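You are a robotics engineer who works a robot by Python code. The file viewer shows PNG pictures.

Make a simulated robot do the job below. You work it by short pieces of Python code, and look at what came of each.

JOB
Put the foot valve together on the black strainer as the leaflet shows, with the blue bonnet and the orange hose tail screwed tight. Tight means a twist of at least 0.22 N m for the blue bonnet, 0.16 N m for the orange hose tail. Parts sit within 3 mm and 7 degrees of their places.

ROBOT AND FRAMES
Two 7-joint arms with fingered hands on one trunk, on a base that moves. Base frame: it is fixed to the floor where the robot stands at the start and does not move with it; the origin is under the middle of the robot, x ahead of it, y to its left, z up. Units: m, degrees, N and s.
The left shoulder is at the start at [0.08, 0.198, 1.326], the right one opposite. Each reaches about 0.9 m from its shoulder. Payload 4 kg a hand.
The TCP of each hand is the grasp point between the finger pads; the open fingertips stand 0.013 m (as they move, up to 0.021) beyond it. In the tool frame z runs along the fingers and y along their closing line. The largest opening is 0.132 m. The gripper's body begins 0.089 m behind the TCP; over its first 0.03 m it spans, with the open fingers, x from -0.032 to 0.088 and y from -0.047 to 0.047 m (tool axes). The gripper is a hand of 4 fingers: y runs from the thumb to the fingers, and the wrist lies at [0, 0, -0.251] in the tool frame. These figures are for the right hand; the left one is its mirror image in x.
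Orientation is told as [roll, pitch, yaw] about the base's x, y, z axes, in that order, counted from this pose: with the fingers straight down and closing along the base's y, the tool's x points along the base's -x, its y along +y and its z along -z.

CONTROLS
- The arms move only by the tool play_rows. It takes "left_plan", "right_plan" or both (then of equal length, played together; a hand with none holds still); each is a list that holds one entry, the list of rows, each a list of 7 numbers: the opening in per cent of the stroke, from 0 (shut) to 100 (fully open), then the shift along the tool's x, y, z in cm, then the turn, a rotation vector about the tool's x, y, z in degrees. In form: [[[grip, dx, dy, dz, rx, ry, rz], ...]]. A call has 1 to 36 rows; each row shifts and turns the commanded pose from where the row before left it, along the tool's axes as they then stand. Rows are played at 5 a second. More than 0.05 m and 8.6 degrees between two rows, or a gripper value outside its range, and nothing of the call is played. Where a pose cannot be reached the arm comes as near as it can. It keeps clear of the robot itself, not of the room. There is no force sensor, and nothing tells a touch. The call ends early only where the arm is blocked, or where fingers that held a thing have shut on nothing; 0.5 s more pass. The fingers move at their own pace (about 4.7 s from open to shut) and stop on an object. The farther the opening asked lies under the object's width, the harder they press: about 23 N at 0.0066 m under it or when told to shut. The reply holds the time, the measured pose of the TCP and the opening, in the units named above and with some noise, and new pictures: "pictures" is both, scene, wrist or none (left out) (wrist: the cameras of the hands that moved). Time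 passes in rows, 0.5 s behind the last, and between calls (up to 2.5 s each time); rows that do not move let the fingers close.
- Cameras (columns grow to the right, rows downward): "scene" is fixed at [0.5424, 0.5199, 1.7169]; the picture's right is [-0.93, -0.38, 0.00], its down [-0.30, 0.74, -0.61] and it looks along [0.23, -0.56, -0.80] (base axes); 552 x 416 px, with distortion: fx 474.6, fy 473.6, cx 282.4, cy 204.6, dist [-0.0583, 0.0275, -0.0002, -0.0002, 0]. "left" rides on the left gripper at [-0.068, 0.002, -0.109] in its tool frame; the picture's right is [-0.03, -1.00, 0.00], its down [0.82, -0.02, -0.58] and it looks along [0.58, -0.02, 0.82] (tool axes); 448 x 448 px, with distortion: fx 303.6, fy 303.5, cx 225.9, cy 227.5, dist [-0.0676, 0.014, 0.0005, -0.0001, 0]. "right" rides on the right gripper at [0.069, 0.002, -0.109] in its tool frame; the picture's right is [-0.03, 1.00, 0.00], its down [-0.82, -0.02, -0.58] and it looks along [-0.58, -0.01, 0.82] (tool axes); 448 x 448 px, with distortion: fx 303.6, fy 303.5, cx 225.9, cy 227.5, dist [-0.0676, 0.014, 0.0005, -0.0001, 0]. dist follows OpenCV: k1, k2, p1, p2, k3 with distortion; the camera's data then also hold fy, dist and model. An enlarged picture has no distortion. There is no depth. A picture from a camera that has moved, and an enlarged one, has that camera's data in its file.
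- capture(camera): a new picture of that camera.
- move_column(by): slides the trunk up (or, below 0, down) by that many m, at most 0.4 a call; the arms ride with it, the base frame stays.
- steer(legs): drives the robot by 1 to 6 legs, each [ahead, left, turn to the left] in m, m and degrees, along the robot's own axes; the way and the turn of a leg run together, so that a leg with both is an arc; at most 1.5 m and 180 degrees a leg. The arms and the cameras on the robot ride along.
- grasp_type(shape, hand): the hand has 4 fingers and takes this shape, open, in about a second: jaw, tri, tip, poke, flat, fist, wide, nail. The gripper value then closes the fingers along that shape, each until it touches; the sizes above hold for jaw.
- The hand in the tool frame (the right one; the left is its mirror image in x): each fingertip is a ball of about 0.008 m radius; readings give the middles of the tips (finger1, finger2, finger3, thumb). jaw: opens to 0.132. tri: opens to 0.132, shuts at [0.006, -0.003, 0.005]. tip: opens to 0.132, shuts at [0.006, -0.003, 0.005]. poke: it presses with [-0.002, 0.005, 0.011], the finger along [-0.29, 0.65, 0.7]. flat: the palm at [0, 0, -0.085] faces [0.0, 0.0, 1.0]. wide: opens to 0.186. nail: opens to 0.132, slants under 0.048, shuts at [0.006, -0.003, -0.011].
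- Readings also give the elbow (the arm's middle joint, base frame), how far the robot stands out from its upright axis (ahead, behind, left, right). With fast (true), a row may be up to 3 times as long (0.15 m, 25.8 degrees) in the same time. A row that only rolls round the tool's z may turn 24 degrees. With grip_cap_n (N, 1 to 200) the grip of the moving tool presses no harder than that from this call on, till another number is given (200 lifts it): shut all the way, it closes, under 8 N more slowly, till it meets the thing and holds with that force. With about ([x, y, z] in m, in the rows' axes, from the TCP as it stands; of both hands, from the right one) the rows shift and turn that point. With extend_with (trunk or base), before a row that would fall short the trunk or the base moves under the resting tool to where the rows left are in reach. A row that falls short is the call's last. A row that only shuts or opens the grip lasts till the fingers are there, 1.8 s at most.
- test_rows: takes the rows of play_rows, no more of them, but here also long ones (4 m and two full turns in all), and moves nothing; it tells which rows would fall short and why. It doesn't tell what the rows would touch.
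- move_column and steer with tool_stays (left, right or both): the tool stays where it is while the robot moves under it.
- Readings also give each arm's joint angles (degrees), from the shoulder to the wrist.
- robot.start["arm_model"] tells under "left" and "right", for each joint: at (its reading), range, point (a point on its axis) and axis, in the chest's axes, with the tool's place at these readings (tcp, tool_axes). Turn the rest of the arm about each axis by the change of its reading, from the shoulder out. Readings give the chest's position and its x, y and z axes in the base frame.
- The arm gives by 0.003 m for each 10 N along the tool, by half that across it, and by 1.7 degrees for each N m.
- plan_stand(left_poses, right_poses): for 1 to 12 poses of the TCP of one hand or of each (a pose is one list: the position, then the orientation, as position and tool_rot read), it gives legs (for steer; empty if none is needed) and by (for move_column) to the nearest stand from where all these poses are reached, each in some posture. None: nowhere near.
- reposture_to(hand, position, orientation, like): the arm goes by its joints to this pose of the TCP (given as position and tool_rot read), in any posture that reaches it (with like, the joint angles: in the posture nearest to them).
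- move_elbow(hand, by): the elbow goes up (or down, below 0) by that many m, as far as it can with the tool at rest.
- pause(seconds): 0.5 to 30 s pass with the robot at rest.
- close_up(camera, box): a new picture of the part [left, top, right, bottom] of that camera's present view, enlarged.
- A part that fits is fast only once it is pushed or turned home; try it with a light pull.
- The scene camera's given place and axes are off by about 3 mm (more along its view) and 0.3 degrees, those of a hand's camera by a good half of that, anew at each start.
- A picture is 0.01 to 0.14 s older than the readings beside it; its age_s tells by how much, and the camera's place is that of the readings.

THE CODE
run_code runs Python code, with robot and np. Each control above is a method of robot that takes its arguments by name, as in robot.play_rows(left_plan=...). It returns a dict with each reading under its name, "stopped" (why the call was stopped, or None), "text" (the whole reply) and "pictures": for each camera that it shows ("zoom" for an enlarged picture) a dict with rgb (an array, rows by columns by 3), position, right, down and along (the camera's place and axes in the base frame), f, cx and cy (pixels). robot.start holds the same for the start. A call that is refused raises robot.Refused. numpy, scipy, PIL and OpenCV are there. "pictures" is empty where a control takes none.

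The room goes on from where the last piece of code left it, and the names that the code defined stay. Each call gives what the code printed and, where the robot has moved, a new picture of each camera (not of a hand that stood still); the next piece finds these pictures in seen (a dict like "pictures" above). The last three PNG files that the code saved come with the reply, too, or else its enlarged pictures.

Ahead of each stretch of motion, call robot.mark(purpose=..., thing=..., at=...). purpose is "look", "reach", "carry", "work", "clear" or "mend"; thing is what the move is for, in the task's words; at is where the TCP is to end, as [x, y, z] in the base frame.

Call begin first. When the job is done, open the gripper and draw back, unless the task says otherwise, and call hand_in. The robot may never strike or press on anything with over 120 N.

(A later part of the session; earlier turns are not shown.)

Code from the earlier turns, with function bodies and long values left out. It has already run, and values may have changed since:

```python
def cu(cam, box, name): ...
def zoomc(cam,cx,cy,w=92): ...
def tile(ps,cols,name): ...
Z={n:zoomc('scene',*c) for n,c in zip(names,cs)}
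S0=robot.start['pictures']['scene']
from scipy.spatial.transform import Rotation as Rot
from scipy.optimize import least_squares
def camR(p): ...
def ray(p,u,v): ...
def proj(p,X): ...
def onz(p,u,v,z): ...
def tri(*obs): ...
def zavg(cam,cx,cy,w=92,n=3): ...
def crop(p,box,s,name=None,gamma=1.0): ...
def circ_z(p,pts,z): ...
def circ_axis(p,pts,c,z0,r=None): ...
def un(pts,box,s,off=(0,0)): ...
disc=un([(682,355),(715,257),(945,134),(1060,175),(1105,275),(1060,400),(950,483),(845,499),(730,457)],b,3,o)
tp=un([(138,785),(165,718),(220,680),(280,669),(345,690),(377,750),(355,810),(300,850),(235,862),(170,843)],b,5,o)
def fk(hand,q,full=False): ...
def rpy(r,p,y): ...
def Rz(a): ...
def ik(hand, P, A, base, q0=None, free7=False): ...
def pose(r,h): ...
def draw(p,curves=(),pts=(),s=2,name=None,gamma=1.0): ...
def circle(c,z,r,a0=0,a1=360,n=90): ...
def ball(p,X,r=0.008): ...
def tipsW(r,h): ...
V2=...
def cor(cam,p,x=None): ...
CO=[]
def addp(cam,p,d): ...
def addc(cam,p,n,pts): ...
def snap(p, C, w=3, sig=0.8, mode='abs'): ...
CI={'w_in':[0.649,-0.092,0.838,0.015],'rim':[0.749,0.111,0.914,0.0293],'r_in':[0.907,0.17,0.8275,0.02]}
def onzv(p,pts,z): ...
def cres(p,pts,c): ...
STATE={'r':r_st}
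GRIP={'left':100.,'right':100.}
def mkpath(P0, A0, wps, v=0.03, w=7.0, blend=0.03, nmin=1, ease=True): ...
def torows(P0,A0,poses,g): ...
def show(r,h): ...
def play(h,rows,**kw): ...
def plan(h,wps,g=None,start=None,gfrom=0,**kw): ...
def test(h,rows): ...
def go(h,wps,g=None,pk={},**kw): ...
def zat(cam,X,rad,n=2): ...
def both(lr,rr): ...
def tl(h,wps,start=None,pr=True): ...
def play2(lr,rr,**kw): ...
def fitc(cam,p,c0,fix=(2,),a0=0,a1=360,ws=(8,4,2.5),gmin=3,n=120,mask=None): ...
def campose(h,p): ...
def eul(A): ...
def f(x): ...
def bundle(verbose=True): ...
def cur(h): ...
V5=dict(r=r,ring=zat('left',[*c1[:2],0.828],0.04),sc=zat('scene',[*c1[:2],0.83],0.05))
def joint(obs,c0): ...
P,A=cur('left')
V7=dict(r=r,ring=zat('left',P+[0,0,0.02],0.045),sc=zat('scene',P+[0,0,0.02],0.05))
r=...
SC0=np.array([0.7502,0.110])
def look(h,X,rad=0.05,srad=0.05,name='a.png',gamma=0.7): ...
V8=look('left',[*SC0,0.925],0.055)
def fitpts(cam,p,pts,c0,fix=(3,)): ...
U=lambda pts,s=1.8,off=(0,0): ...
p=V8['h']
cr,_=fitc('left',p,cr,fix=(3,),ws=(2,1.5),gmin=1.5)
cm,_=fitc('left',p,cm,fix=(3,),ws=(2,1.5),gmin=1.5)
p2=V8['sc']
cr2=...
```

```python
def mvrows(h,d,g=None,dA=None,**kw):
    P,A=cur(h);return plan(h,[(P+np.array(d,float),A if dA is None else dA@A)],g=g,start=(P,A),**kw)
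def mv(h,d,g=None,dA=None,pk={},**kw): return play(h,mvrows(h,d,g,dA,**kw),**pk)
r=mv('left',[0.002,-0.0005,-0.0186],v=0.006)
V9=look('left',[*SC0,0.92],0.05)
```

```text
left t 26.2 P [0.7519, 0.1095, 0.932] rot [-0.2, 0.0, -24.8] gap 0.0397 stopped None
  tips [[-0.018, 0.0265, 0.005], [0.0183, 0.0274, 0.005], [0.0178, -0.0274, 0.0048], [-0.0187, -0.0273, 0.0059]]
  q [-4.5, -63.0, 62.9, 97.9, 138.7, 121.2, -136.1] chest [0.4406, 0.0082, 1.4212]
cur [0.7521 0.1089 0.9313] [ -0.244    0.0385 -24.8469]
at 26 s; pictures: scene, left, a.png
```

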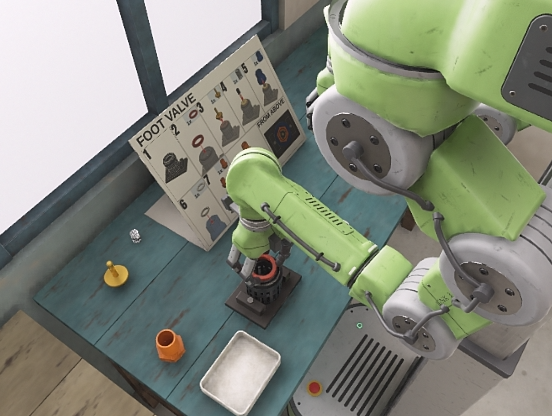

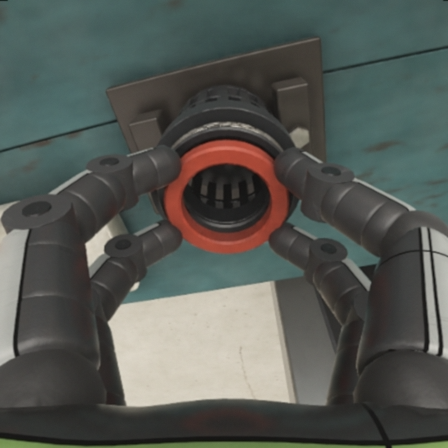

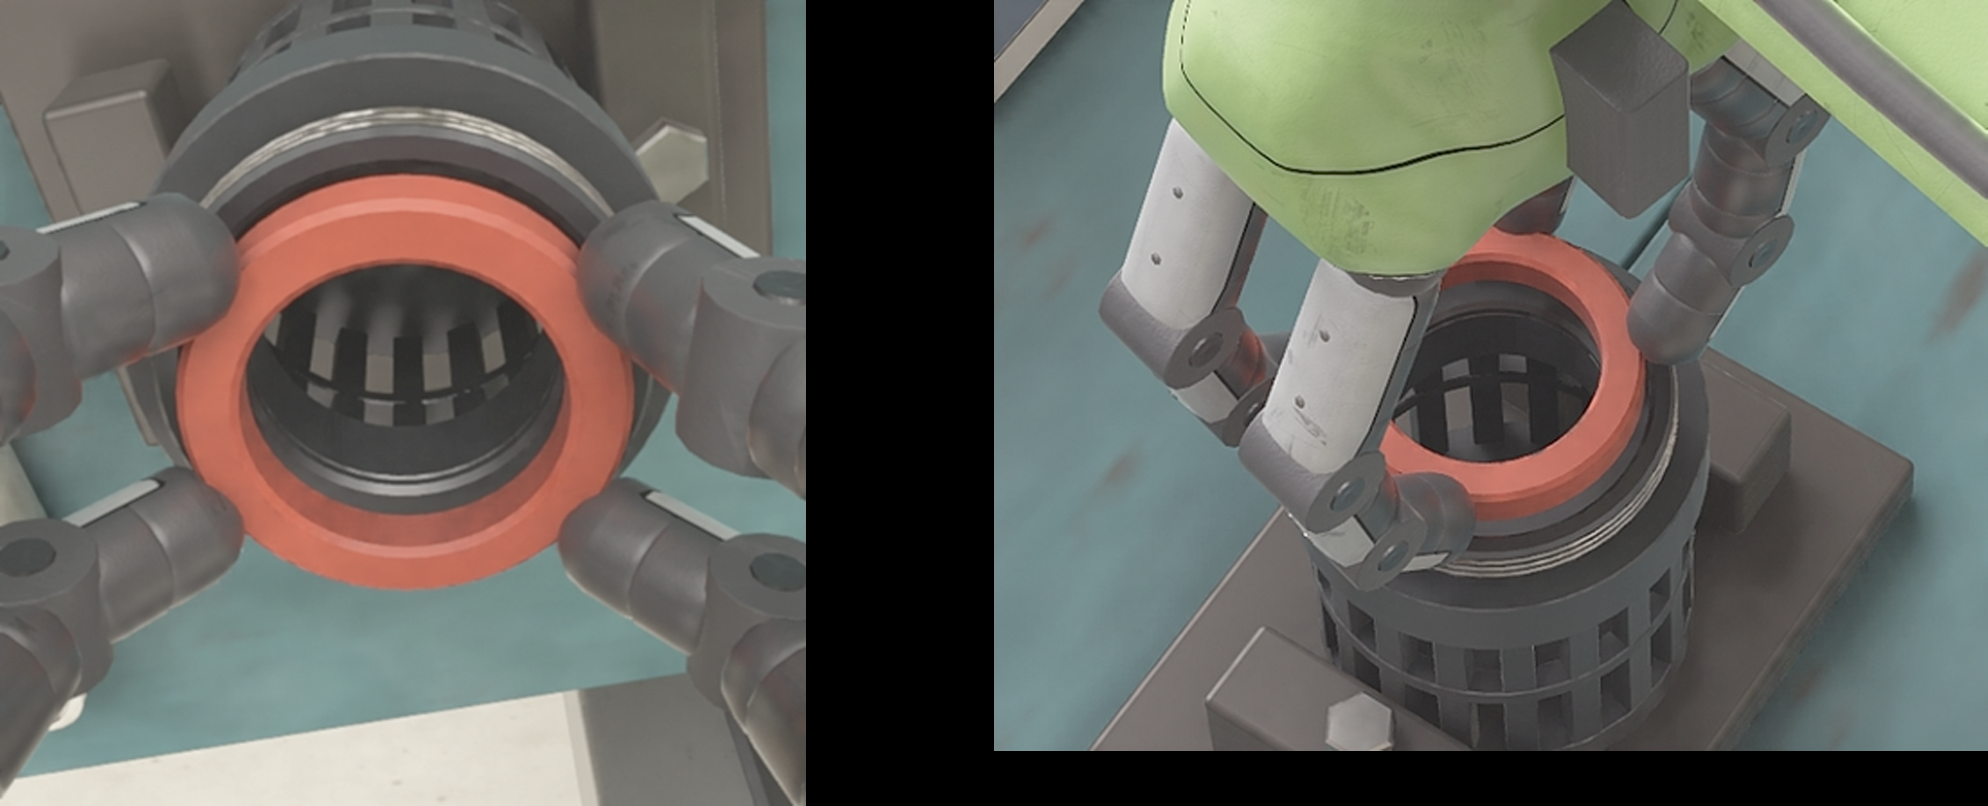

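```python
q=cor('left',V2['rim']);cc,rr_,e=circ_z(q,[o for o in CO if o[2]=='rim' and o[0]=='left'][0][3],0.9141);print(cc,rr_)
SM={}
SM['sh']=circ_axis(q,U([(43,440),(90,280),(200,170),(420,103),(650,165),(790,305),(846,480),(770,700),(100,630)],2),cc,0.9)
SM['ro']=circ_axis(q,U([(420,217),(280,243),(170,320),(560,245),(690,340),(765,470),(104,480)],2),cc,0.9)
SM['si']=circ_axis(q,U([(210,480),(260,345),(430,290),(600,350),(675,510),(610,650),(455,706),(290,648)],2),cc,0.9)
SM['ri']=(0.9141,rr_,e);print(SM)
def fitmulti(cam,p,groups,c0,fixz=False):
    # groups: list of (dz,r,pts) coaxial circles; returns x,y,z of the reference
    q=cor(cam,p)
    def f(x):
        z=c0[2] if fixz else x[2]
        return np.concatenate([cres(q,np.array(pts,float),np.r_[x[0],x[1],z+dz,r_])*1000 for dz,r_,pts in groups])
    s=least_squares(f,c0[:3],x_scale=0.001);x=s.x.copy()
    if fixz: x[2]=c0[2]
    print('  multi',x.round(5),'rms %.3f'%np.sqrt(np.mean(s.fun**2)));return x
def SG(d): return [(SM[k][0]-0.9141,SM[k][1],v) for k,v in d.items()]
p=V9['h']
g=SG(dict(sh=U([(408,55),(300,78),(200,147),(520,80),(620,152),(671,400)]),ro=U([(408,137),(320,153),(500,156),(240,205),(580,208)]),ri=U([(408,159),(320,177),(500,180)]),si=U([(408,495),(330,478),(490,474)])))
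cm=fitmulti('left',p,g,CI['rim']);cm2=fitmulti('left',p,g,CI['rim'],True)
cr=fitpts('left',p,U([(230,400),(280,302),(405,258),(530,303),(578,400),(530,510),(405,558),(280,510)]),[0.75,0.11,0.926,0.0213])
cr,_=fitc('left',p,cr,fix=(3,),ws=(2,1.5),gmin=1.5)
print('hand',(cr[:3]-cm)*1000,(cr[:3]-cm2)*1000)
p2=V9['sc']
cr2=fitpts('scene',p2,U([(1490,251),(1550,268),(1596,315),(1608,365),(1586,421),(1540,453),(1485,464),(1422,446)],1.8,(994,0)),[0.75,0.11,cr[2],0.0213],fix=(2,))
print('scene',(cr2-CI['rim'])[:3]*1000)
tile([draw(cor('left',p),[circle(cr,cr[2],cr[3])]+[circle(cm2,cm2[2]+a,b) for a,b,_ in g],s=1.8,gamma=.6),draw(cor('scene',p2),[circle(cr2,cr2[2],cr2[3]),circle(cr2,cr2[2],0.0274),circle(CI['rim'],*CI['rim'][2:])],s=1.8,gamma=.6)],2,'a.png')
```

```text
[0.7502 0.11  ] 0.029217636966110058
{'sh': (np.float64(0.9045677196419958), np.float64(0.03884888777413783), np.float64(0.0002591929742724941)), 'ro': (np.float64(0.9132992338949393), np.float64(0.0317306078746476), np.float64(0.00031151931774336304)), 'si': (np.float64(0.9074193925952174), np.float64(0.022520585978218922), np.float64(0.0003503783044398123)), 'ri': (0.9141, np.float64(0.029217636966110058), np.float64(0.0002465818972888416))}
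  multi [0.7496 0.1098 0.9132] rms 0.363
  multi [0.7499 0.1097 0.9141] rms 0.396
  pts [0.7509 0.1096 0.9248 0.0213] rms 0.128
  fit [0.7511 0.1095 0.9253 0.0213] inl 102 / 109 rms 0.089
hand [ 1.5757 -0.2305 12.0626] [ 1.2436 -0.1798 11.1595]
  pts [0.7508 0.1097 0.9253 0.0214] rms 0.319
scene [ 0.5333 -0.3004 11.1595]
at 26 s; pictures: a.png
```

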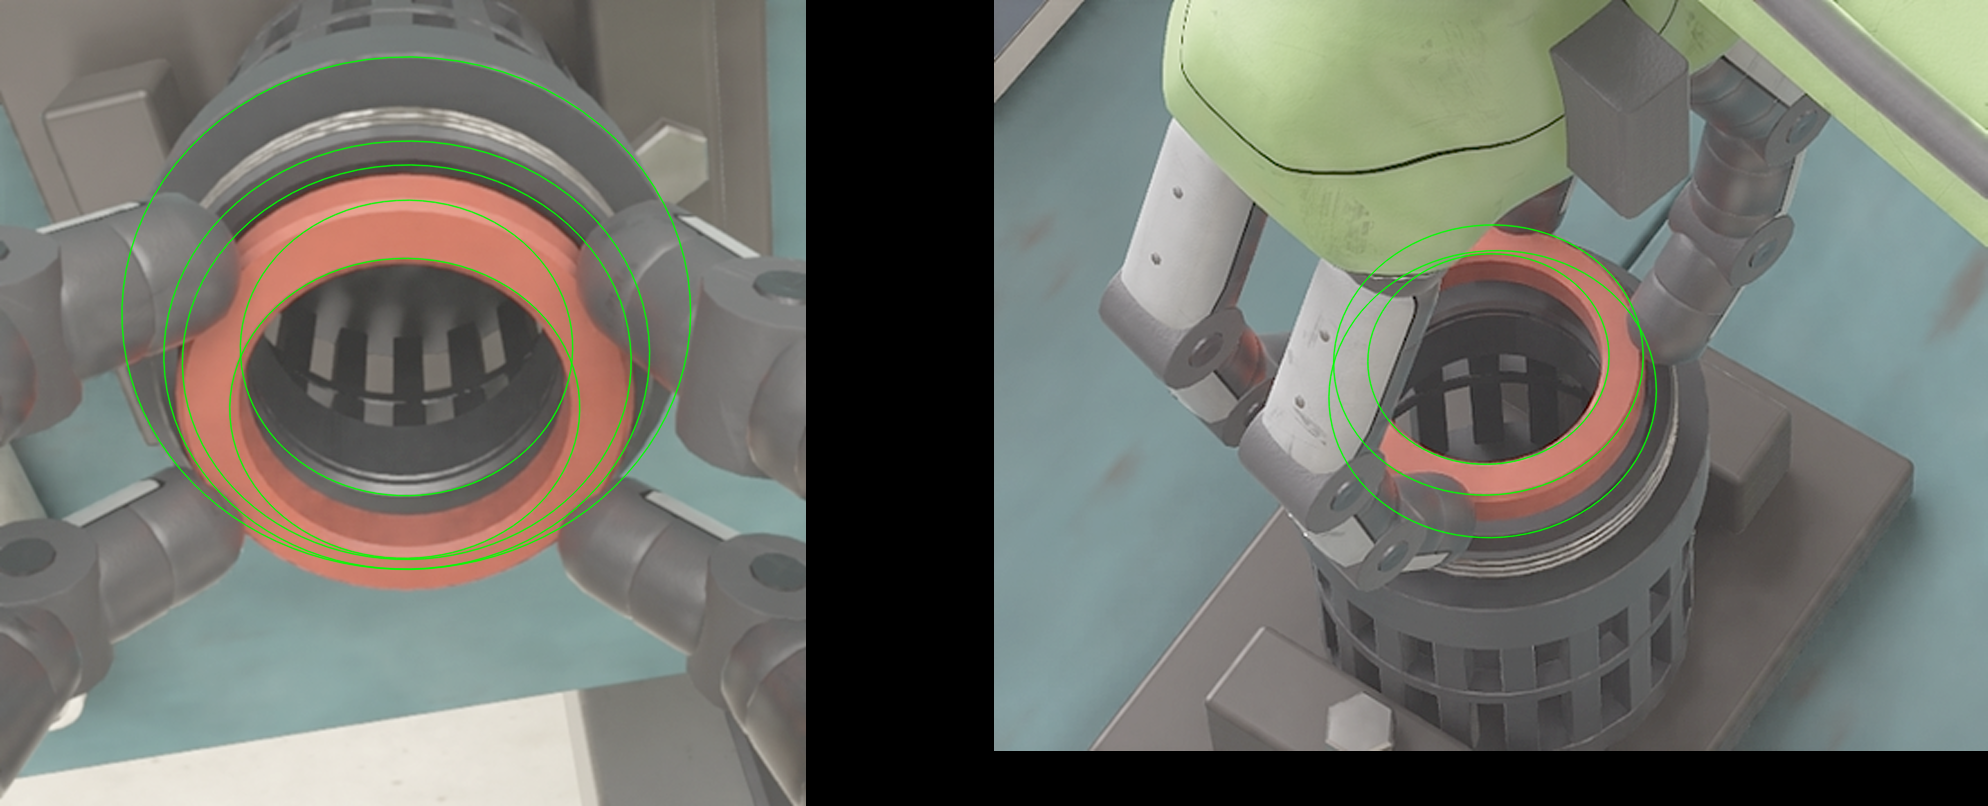

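```python
rows=mvrows('left',[-0.0007,0.00025,-0.002],v=0.004,ease=False)+mvrows('left',[0,0,-0.004],v=0.002,ease=False)
r=play('left',rows)
V10=look('left',[*SC0,0.92],0.05,name='b.png')
robot.mark(purpose='clear',thing='red ring',at=[0.751,0.109,0.927])
r=play('left',[[42,0,0,0,0,0,0]])
V11=look('left',[*SC0,0.92],0.05)
```

```text
left t 27.5 P [0.7513, 0.1089, 0.9278] rot [0.2, -0.1, -24.8] gap 0.04 stopped None
  tips [[-0.018, 0.0265, 0.005], [0.0175, 0.0291, 0.0053], [0.0185, -0.0278, 0.0036], [-0.0184, -0.0267, 0.0049]]
  q [-5.3, -62.0, 61.2, 99.2, 138.0, 121.6, -135.6] chest [0.4402, 0.0093, 1.4182]
cur [0.7514 0.1086 0.9279] [  0.175   -0.1346 -24.8072]
left t 29.3 P [0.7498, 0.1104, 0.9241] rot [-0.1, 0.0, -24.8] gap 0.056 stopped None
  tips [[-0.0181, 0.0354, 0.0049], [0.0184, 0.0361, 0.0054], [0.0175, -0.0361, 0.0053], [-0.0188, -0.0356, 0.0047]]
  q [-4.9, -59.7, 57.3, 101.4, 137.7, 122.7, -136.7] chest [0.4407, 0.0084, 1.4185]
cur [0.7497 0.1083 0.9249] [ -0.1666  -0.129  -24.7792]
at 29 s; pictures: scene, left, b.png, a.png
```

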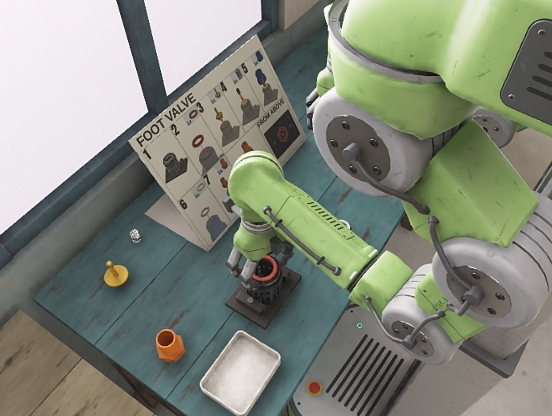

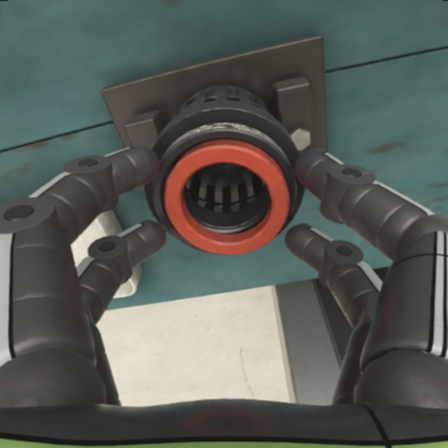

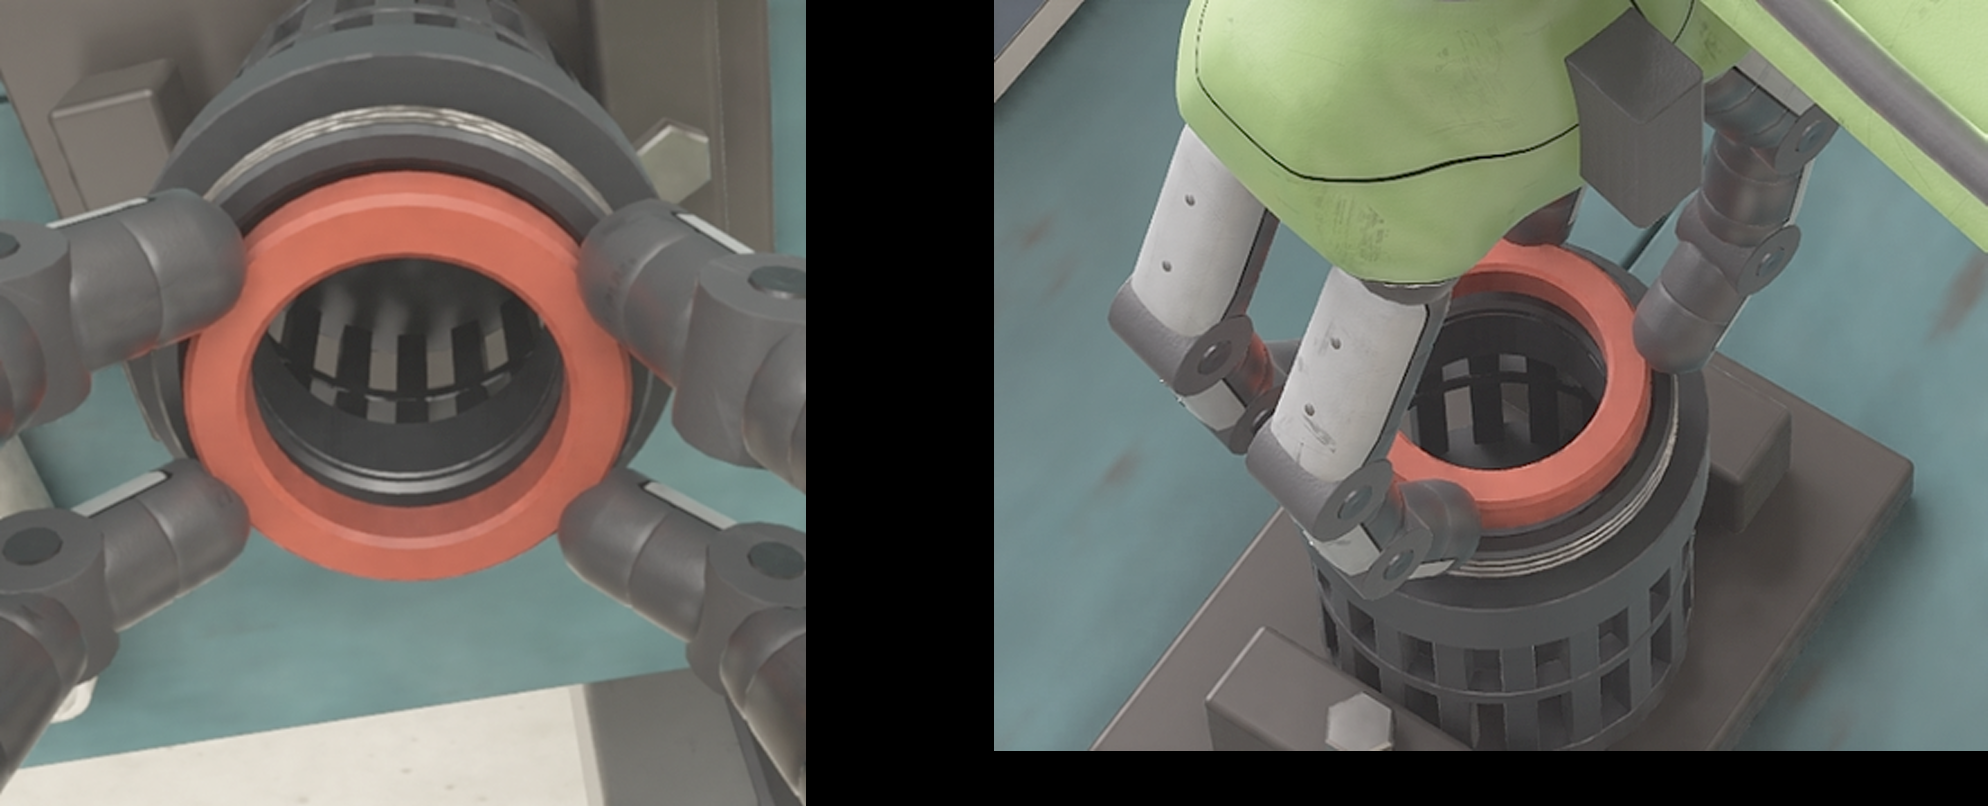

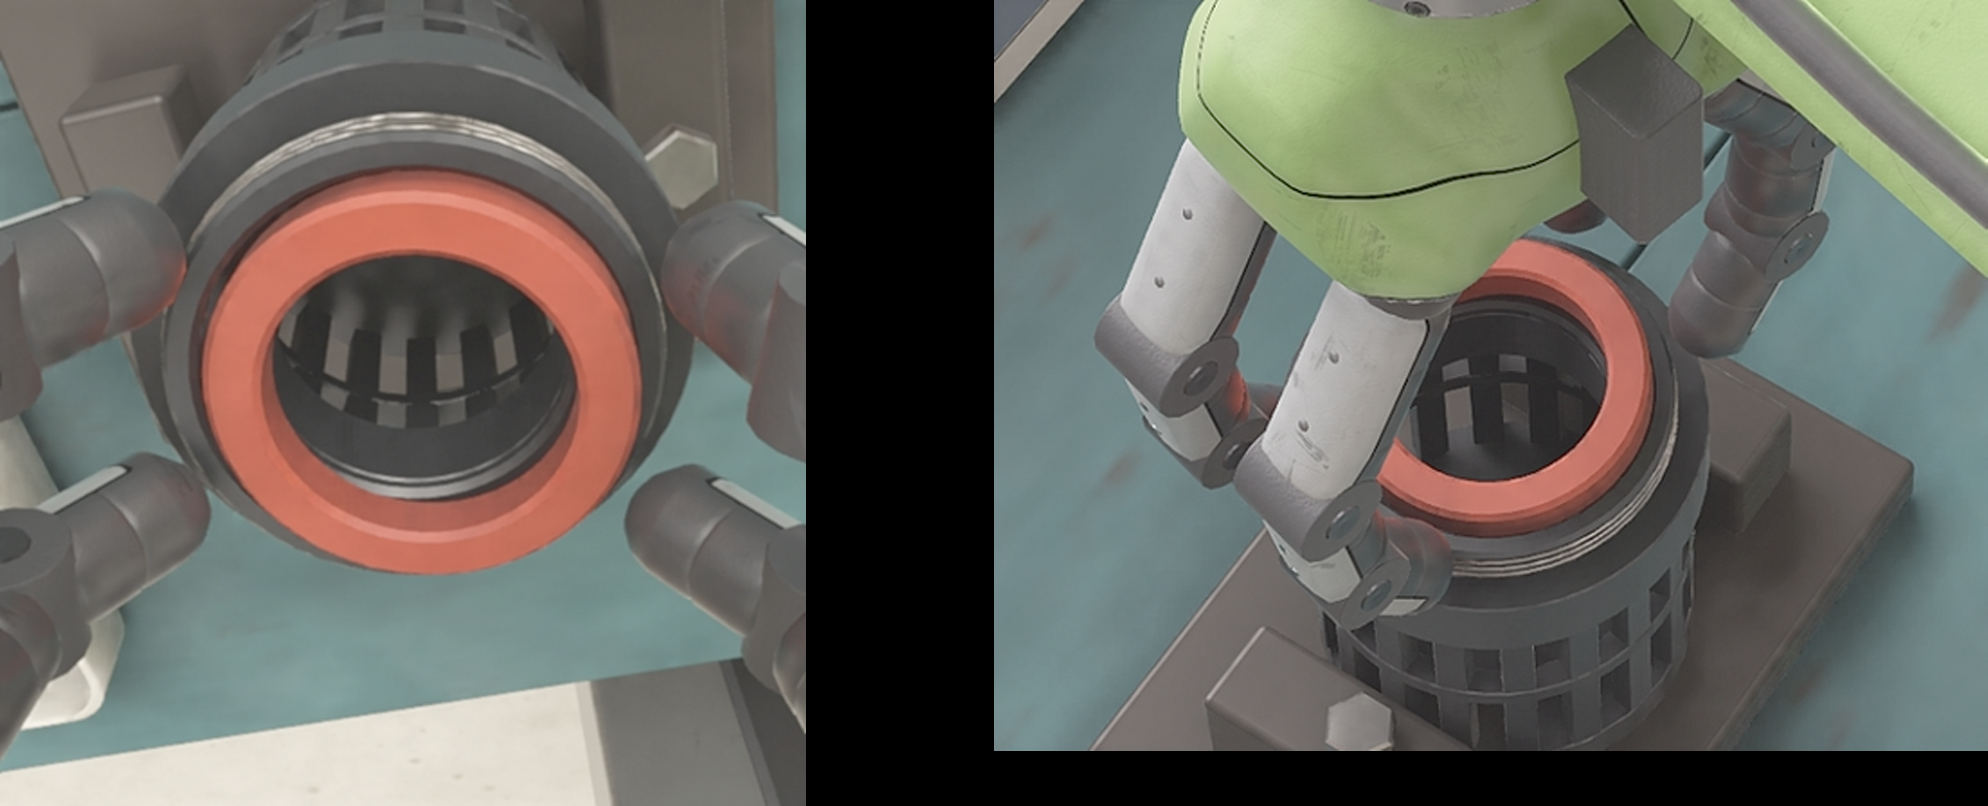

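```python
def circ3(c,r,a,b,n=120,dz=0):
    Rm=Rot.from_rotvec(np.radians([a,b,0])).as_matrix();return np.array(c)+circle([0,0],dz,r,n=n)@Rm.T
def res3(q,pts,c,r,a,b,dz=0):
    Rm=Rot.from_rotvec(np.radians([a,b,0])).as_matrix();nrm=Rm[:,2];o=np.array(q['position']);c=np.array(c)+dz*nrm
    d=np.c_[(pts[:,0]-q['cx'])/q['f'],(pts[:,1]-q['cy'])/q['f'],np.ones(len(pts))]@camR(q)
    P=o+d*(((c-o)@nrm)/(d@nrm))[:,None];return np.linalg.norm(P-c,axis=1)-r
def fit3(cam,p,x0,r,ws=(3,2,1.5),gmin=1.5,fixz=False):
    q=cor(cam,p);x=np.array(x0,float)
    for w in ws:
        pts,G=snap(q,circ3(x[:3],r,x[3],x[4],160),w);pts=pts[G>gmin]
        s=least_squares(lambda y:np.r_[res3(q,pts,y[:3],r,y[3],y[4])*1000,(y[2]-x0[2])*(1e5 if fixz else 0)],x,loss='soft_l1',f_scale=0.05,x_scale=[.001,.001,.001,1,1]);x=s.x
    print('  fit3',x.round(4),'n',len(pts),'med %.3f'%np.median(np.abs(s.fun)));return x
p=V11['h']
cr=fitpts('left',p,U([(252,385),(300,292),(422,250),(545,293),(592,385),(545,495),(422,543),(300,495)]),[0.75,0.11,0.92,0.0213])
x=fit3('left',p,[*cr[:3],0,0],0.0213)
x5=fit3('left',V5['ring'],[0.957,0.1538,0.8295,0,0],0.0213)
g=SG(dict(sh=U([(418,62),(310,85),(210,157),(530,88),(630,160),(692,350),(147,390)]),ro=U([(418,144),(330,160),(510,163),(180,340),(658,350)])))
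cm=fitmulti('left',p,g,CI['rim']);print((x[:3]-cm)*1000)
V11['far']=zat('left',[0.73,0.119,0.912],0.016);
tile([draw(cor('left',p),[circ3(x[:3],0.0213,*x[3:])]+[circle(cm,cm[2]+a,b) for a,b,_ in g],s=1.8,gamma=.6),draw(V11['far'],s=1.8,gamma=0.5)],2,'a.png')
```

```text
pts [0.7497 0.1077 0.9212 0.0213] rms 0.160
  fit3 [ 0.748   0.1086  0.9184 -2.4271  3.0721] n 129 med 0.060
  fit3 [ 0.9566  0.154   0.8294 -1.2531 -0.6082] n 136 med 0.059
  multi [0.7482 0.1091 0.9126] rms 0.379
[-0.2068 -0.4665  5.8002]
at 29 s; pictures: a.png
```

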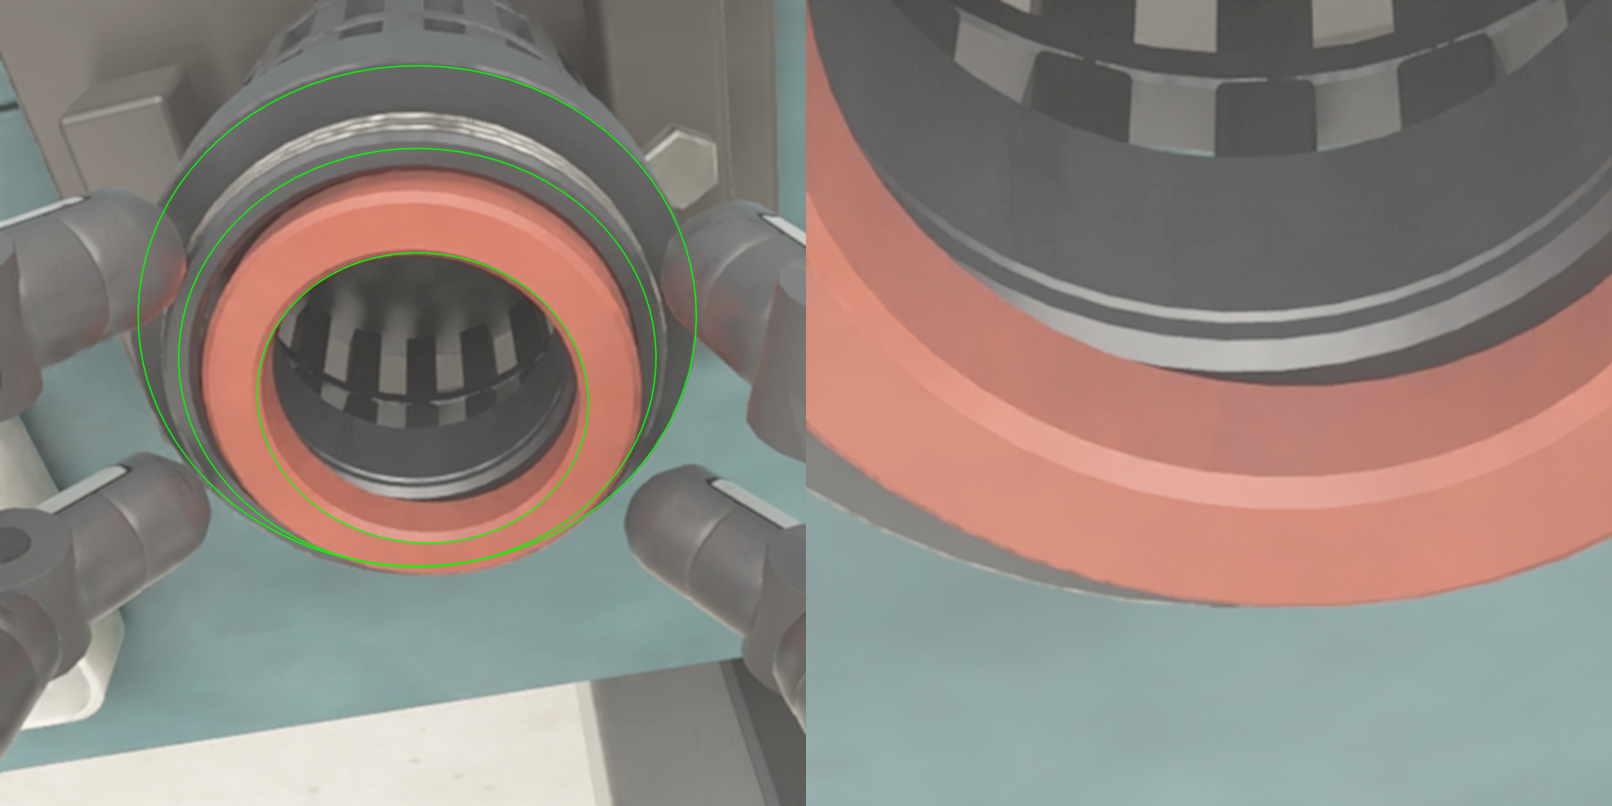

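```python
robot.mark(purpose='work',thing='red ring',at=[0.7502,0.110,0.925])
rows=mvrows('left',[0.0005,0.001,0.018],v=0.009)+[[13,0,0,0,0,0,0]]
GRIP['left']=13
rows+=mvrows('left',[0,0,-0.0185],v=0.0035)
r=play('left',rows,grip_cap_n=20)
V12=look('left',[*SC0,0.92],0.05)
```

```text
left t 33.6 P [0.7511, 0.1103, 0.9317] rot [0.0, -0.3, -24.6] gap 0.0175 stopped None
  tips [[-0.0184, 0.0159, 0.0051], [0.0176, 0.0162, 0.0048], [0.0183, -0.016, 0.0049], [-0.0195, -0.0153, 0.006]]
  q [-4.5, -58.7, 56.5, 102.8, 136.2, 125.0, -138.4] chest [0.4368, 0.01, 1.4187]
cur [0.7514 0.1095 0.9309] [ -0.0617  -0.3331 -24.71  ]
at 34 s; pictures: scene, left, a.png
```

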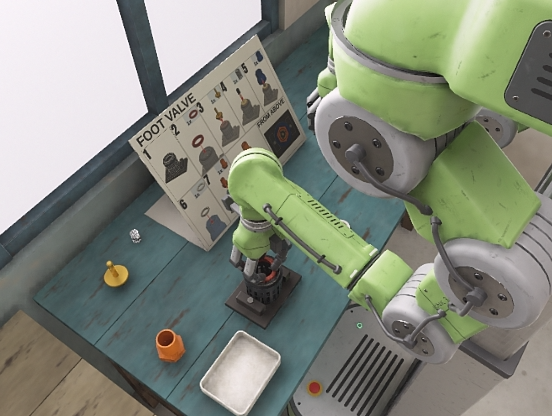

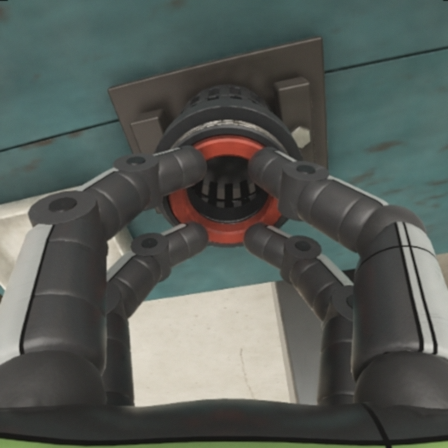

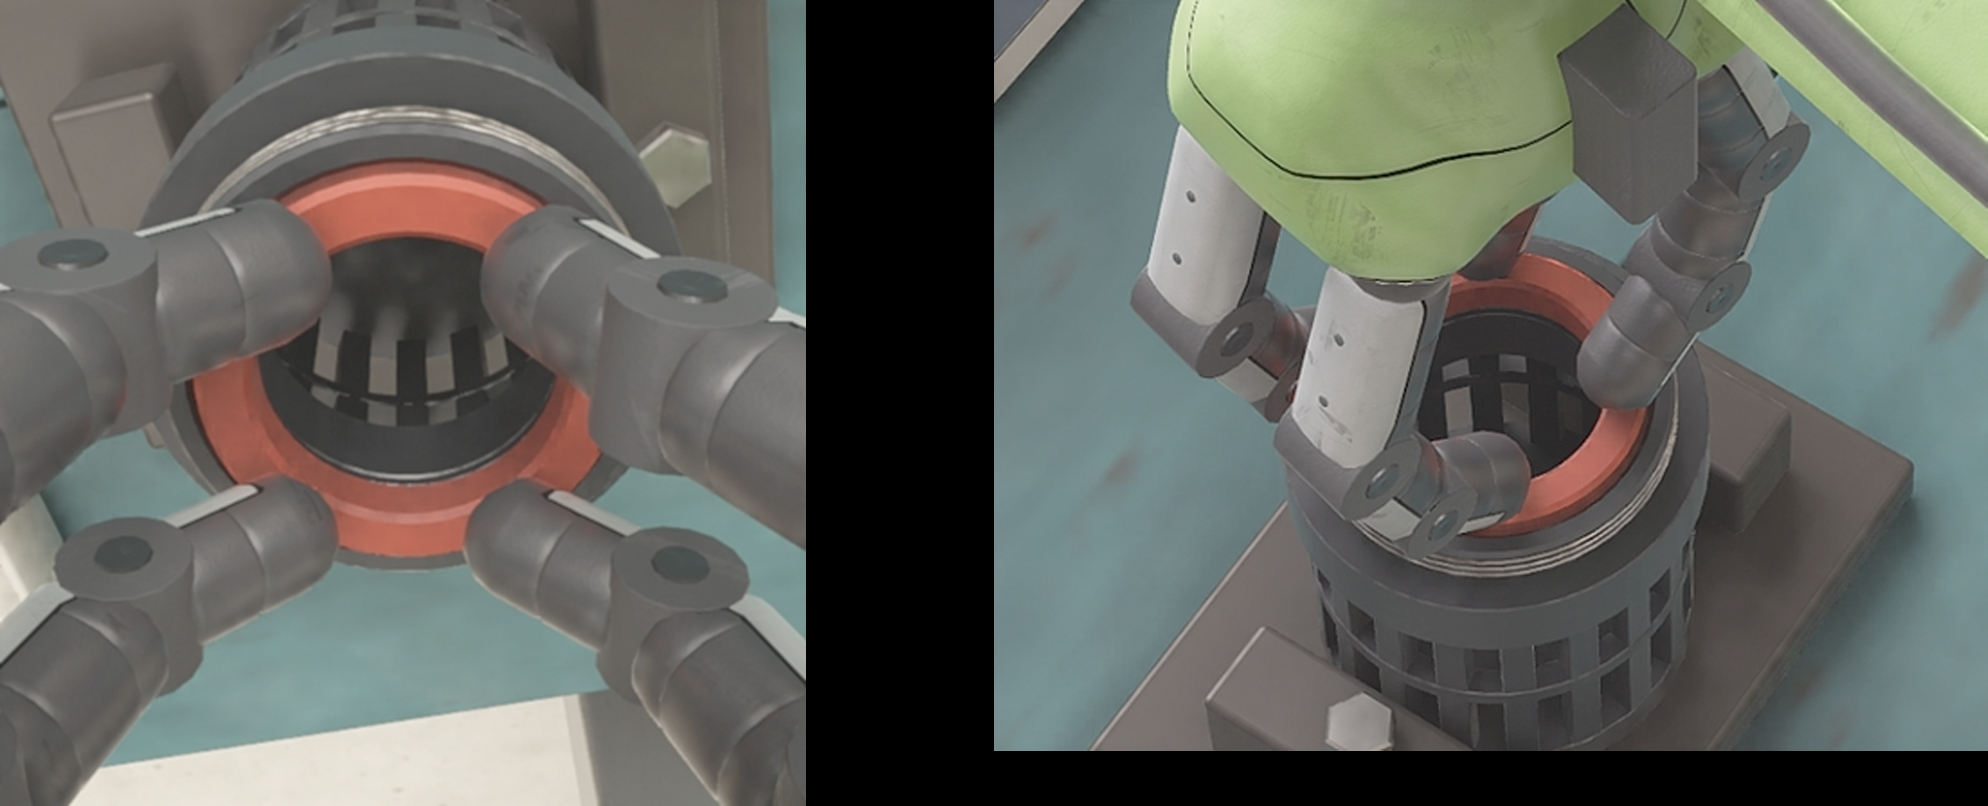

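```python
nS=np.array([0.982,-0.189]);tS=np.array([0.189,0.982])
def sz(p,u,v):
    o,d=ray(p,u,v);return np.array([o[:2]@nS,o[2]]),np.array([d[:2]@nS,d[2]])
def isect(a,b):
    k=np.linalg.solve(np.c_[a[1],-b[1]],b[0]-a[0]);return a[0]+k[0]*a[1]
FR=cor('right',V2['fullR']);SC=cor('scene',S0)
print('table edge',isect(sz(SC,34,298.5),sz(FR,140,276)))
print('frame low',isect(sz(SC,50,230),sz(FR,140,335)),'glass low',isect(sz(SC,50,194),sz(FR,140,363)))
p=cor('scene',Z['poppet'])
q5=cor('left',V5['pop']);q7=cor('left',V7['pop'])
for h in (0.838,0.842,0.846):
    c,rr_,e=circ_z(p,disc,h);print(h,c,rr_)
tile([draw(q5,[circle(circ_z(p,disc,h)[0],h,0.0245) for h in (0.838,0.846)],s=1.5),draw(q7,[circle(circ_z(p,disc,h)[0],h,0.0245) for h in (0.838,0.846)],s=1.5)],2,'a.png')
p=cor('scene',Z['spring'])
print('spring',circ_z(p,un([(240,1025),(280,1056),(330,1065),(390,1052),(440,1015),(468,965)],(220,150),5,(0,570)),0.8218),circ_z(p,tp,0.849))
```

```text
table edge [1.0797 0.8579]
frame low [1.1081 0.9449] glass low [1.1876 0.9384]
0.838 [1.0487 0.202 ] 0.02455937801903517
0.842 [1.0464 0.2034] 0.0244472856255619
0.846 [1.0441 0.2049] 0.02433519323209482
spring (array([1.0663, 0.1008]), np.float64(0.009038681116220535), np.float64(3.7166906534353636e-05)) (array([1.0664, 0.1009]), np.float64(0.00874254474976704), np.float64(0.00010621843588920976))
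at 34 s; pictures: a.png
```

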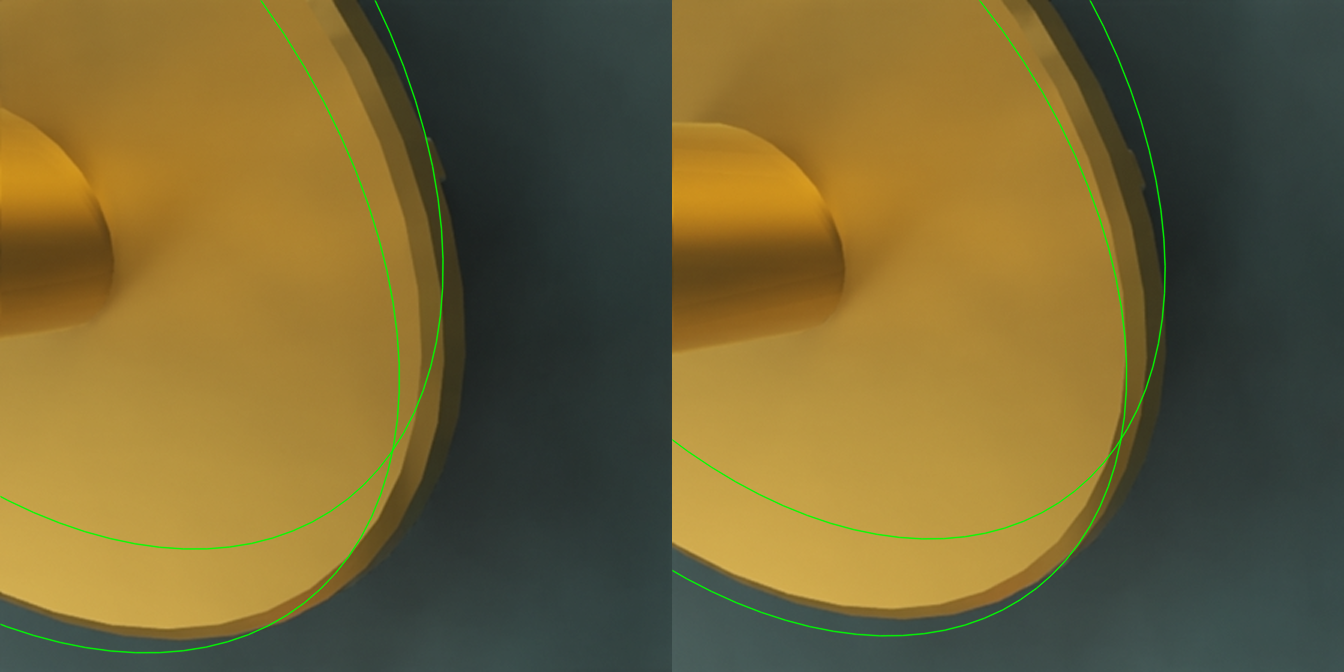

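```python
robot.mark(purpose='clear',thing='red ring',at=[0.76,0.108,0.965])
r=play('left',mvrows('left',[0,0,0.016],v=0.008,ease=False)+mvrows('left',[0.01,-0.002,0.024],v=0.012,ease=False))
V13=look('left',[*SC0,0.916],0.045)
robot.mark(purpose='reach',thing='yellow poppet',at=[1.047,0.202,0.875])
r=robot.grasp_type(shape='tri',hand='left');STATE['r']=r;GRIP['left']=100;show(r,'left')
```

```text
left t 35.8 P [0.7631, 0.1088, 0.9635] rot [-0.1, 0.0, -24.8] gap 0.0166 stopped None
  tips [[-0.0174, 0.0171, 0.0064], [0.0177, 0.017, 0.0063], [0.0183, -0.016, 0.0049], [-0.0191, -0.0174, 0.0048]]
  q [-4.0, -56.6, 58.2, 106.0, 127.9, 137.6, -147.2] chest [0.4415, 0.0087, 1.4155]
cur [0.7615 0.1076 0.9629] [ -0.1539   0.027  -24.8791]
left t 36.7 P [0.7632, 0.1088, 0.9635] rot [-0.1, 0.0, -24.8] gap 0.1208 stopped None
  tips [[-0.0178, 0.0739, 0.0068], [0.0177, 0.0732, 0.0058], [0.0183, -0.0728, 0.0055], [-0.0185, -0.072, 0.0054]]
  q [-4.0, -56.6, 58.2, 106.0, 127.9, 137.6, -147.2] chest [0.4415, 0.0087, 1.4155]
at 37 s; pictures: scene, left, a.png
```

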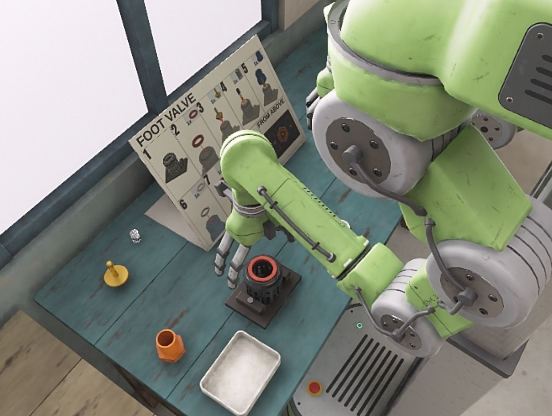

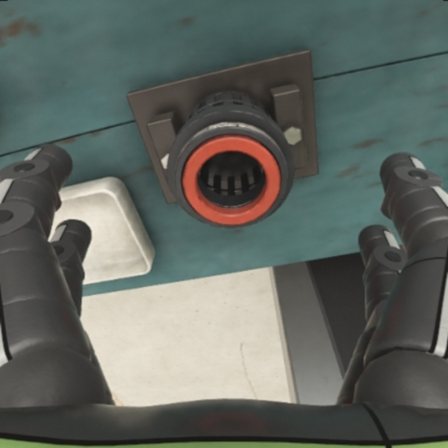

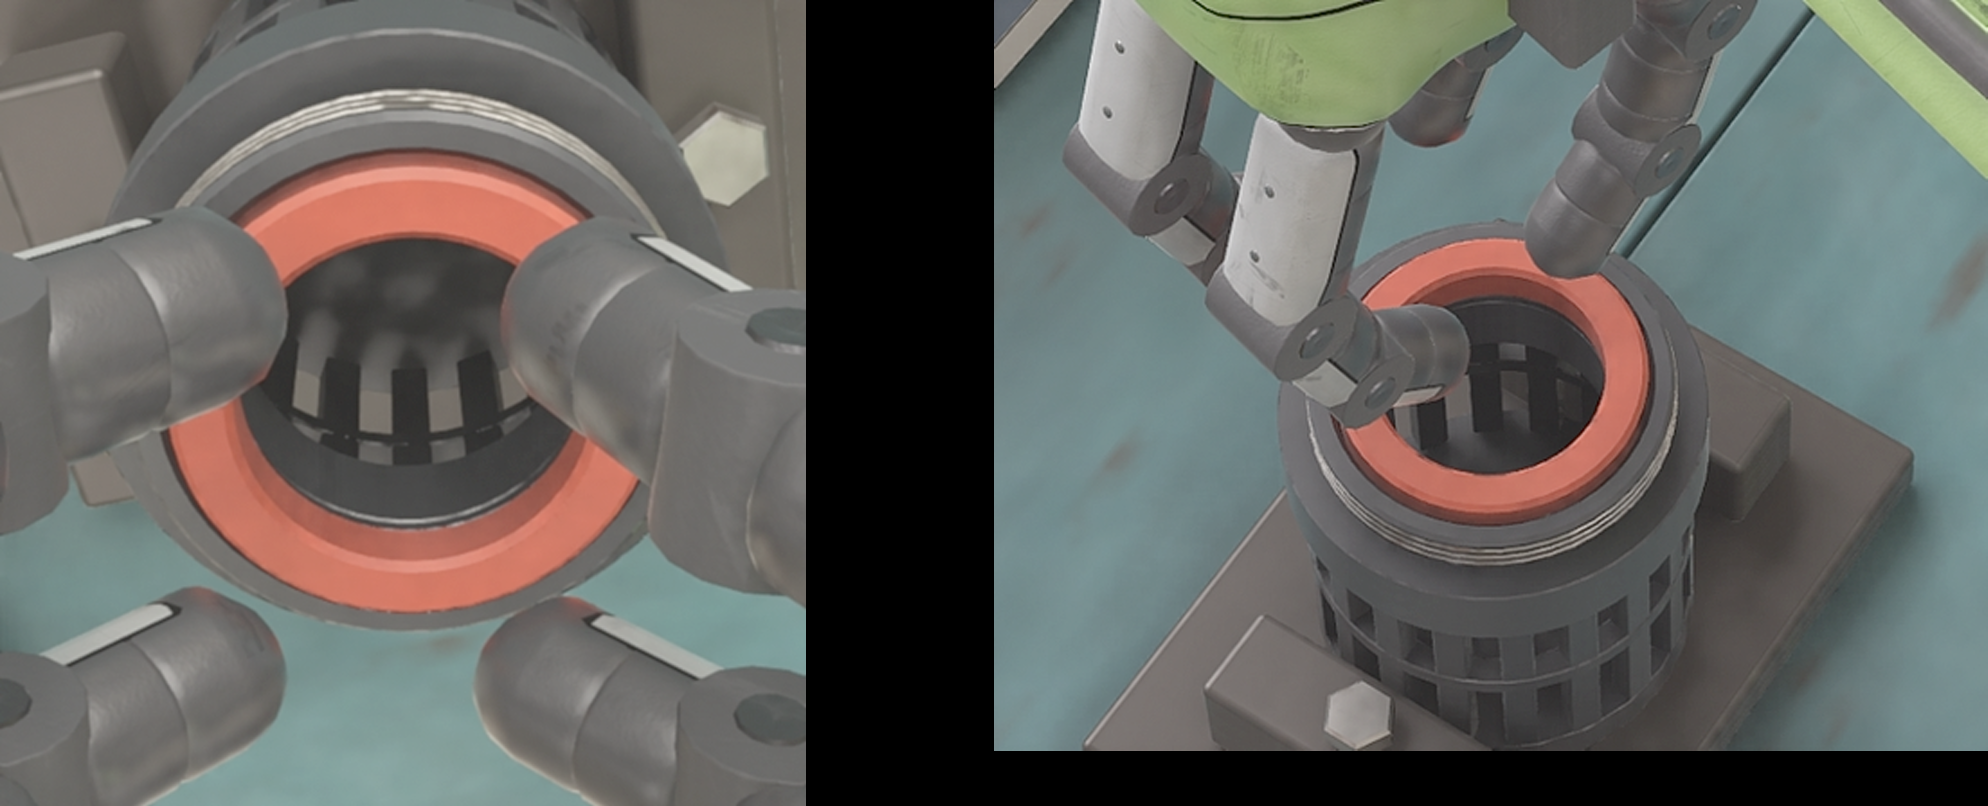

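```python
V14=look('left',[*SC0,0.916],0.045,name='b.png')
cR,pts=fitc('left',V14['h'],[0.7502,0.110,0.917,0.0213],fix=(3,),ws=(6,3,2),gmin=1.5)
cRs,ptss=fitc('scene',V14['sc'],[0.7502,0.110,0.9165,0.0275],fix=(2,),ws=(3,2),gmin=1.5)
r=go('left',[([0.88,0.112,0.955],rpy(0,0,8)),([0.96,0.19,0.95],rpy(0,0,48)),([1.040,0.200,0.94],rpy(0,0,79))],g=30,v=0.018,w=6.5)
V15=look('left',[1.047,0.202,0.87],0.05)
```

```text
cur [0.7615 0.1076 0.9629] [ -0.1544   0.0154 -24.8799]
  fit [0.7479 0.1104 0.9122 0.0213] inl 70 / 95 rms 0.088
  fit [0.7501 0.11   0.9165 0.0279] inl 119 / 120 rms 0.077
left t 41.4 P [1.0418, 0.2005, 0.9393] rot [0.1, 0.0, 78.9] gap 0.0407 stopped None
  tips [[-0.0181, 0.0267, 0.0047], [0.0187, 0.0279, 0.0049], [0.0182, -0.0282, 0.0051], [-0.0188, -0.0275, 0.0049]]
  q [18.6, 9.8, 30.8, 64.0, 131.6, 132.0, -62.3] chest [0.4428, 0.0074, 1.4194]
cur [1.0411 0.2008 0.9397] [ 0.076  -0.0711 78.8425]
at 41 s; pictures: scene, left, b.png, a.png
```

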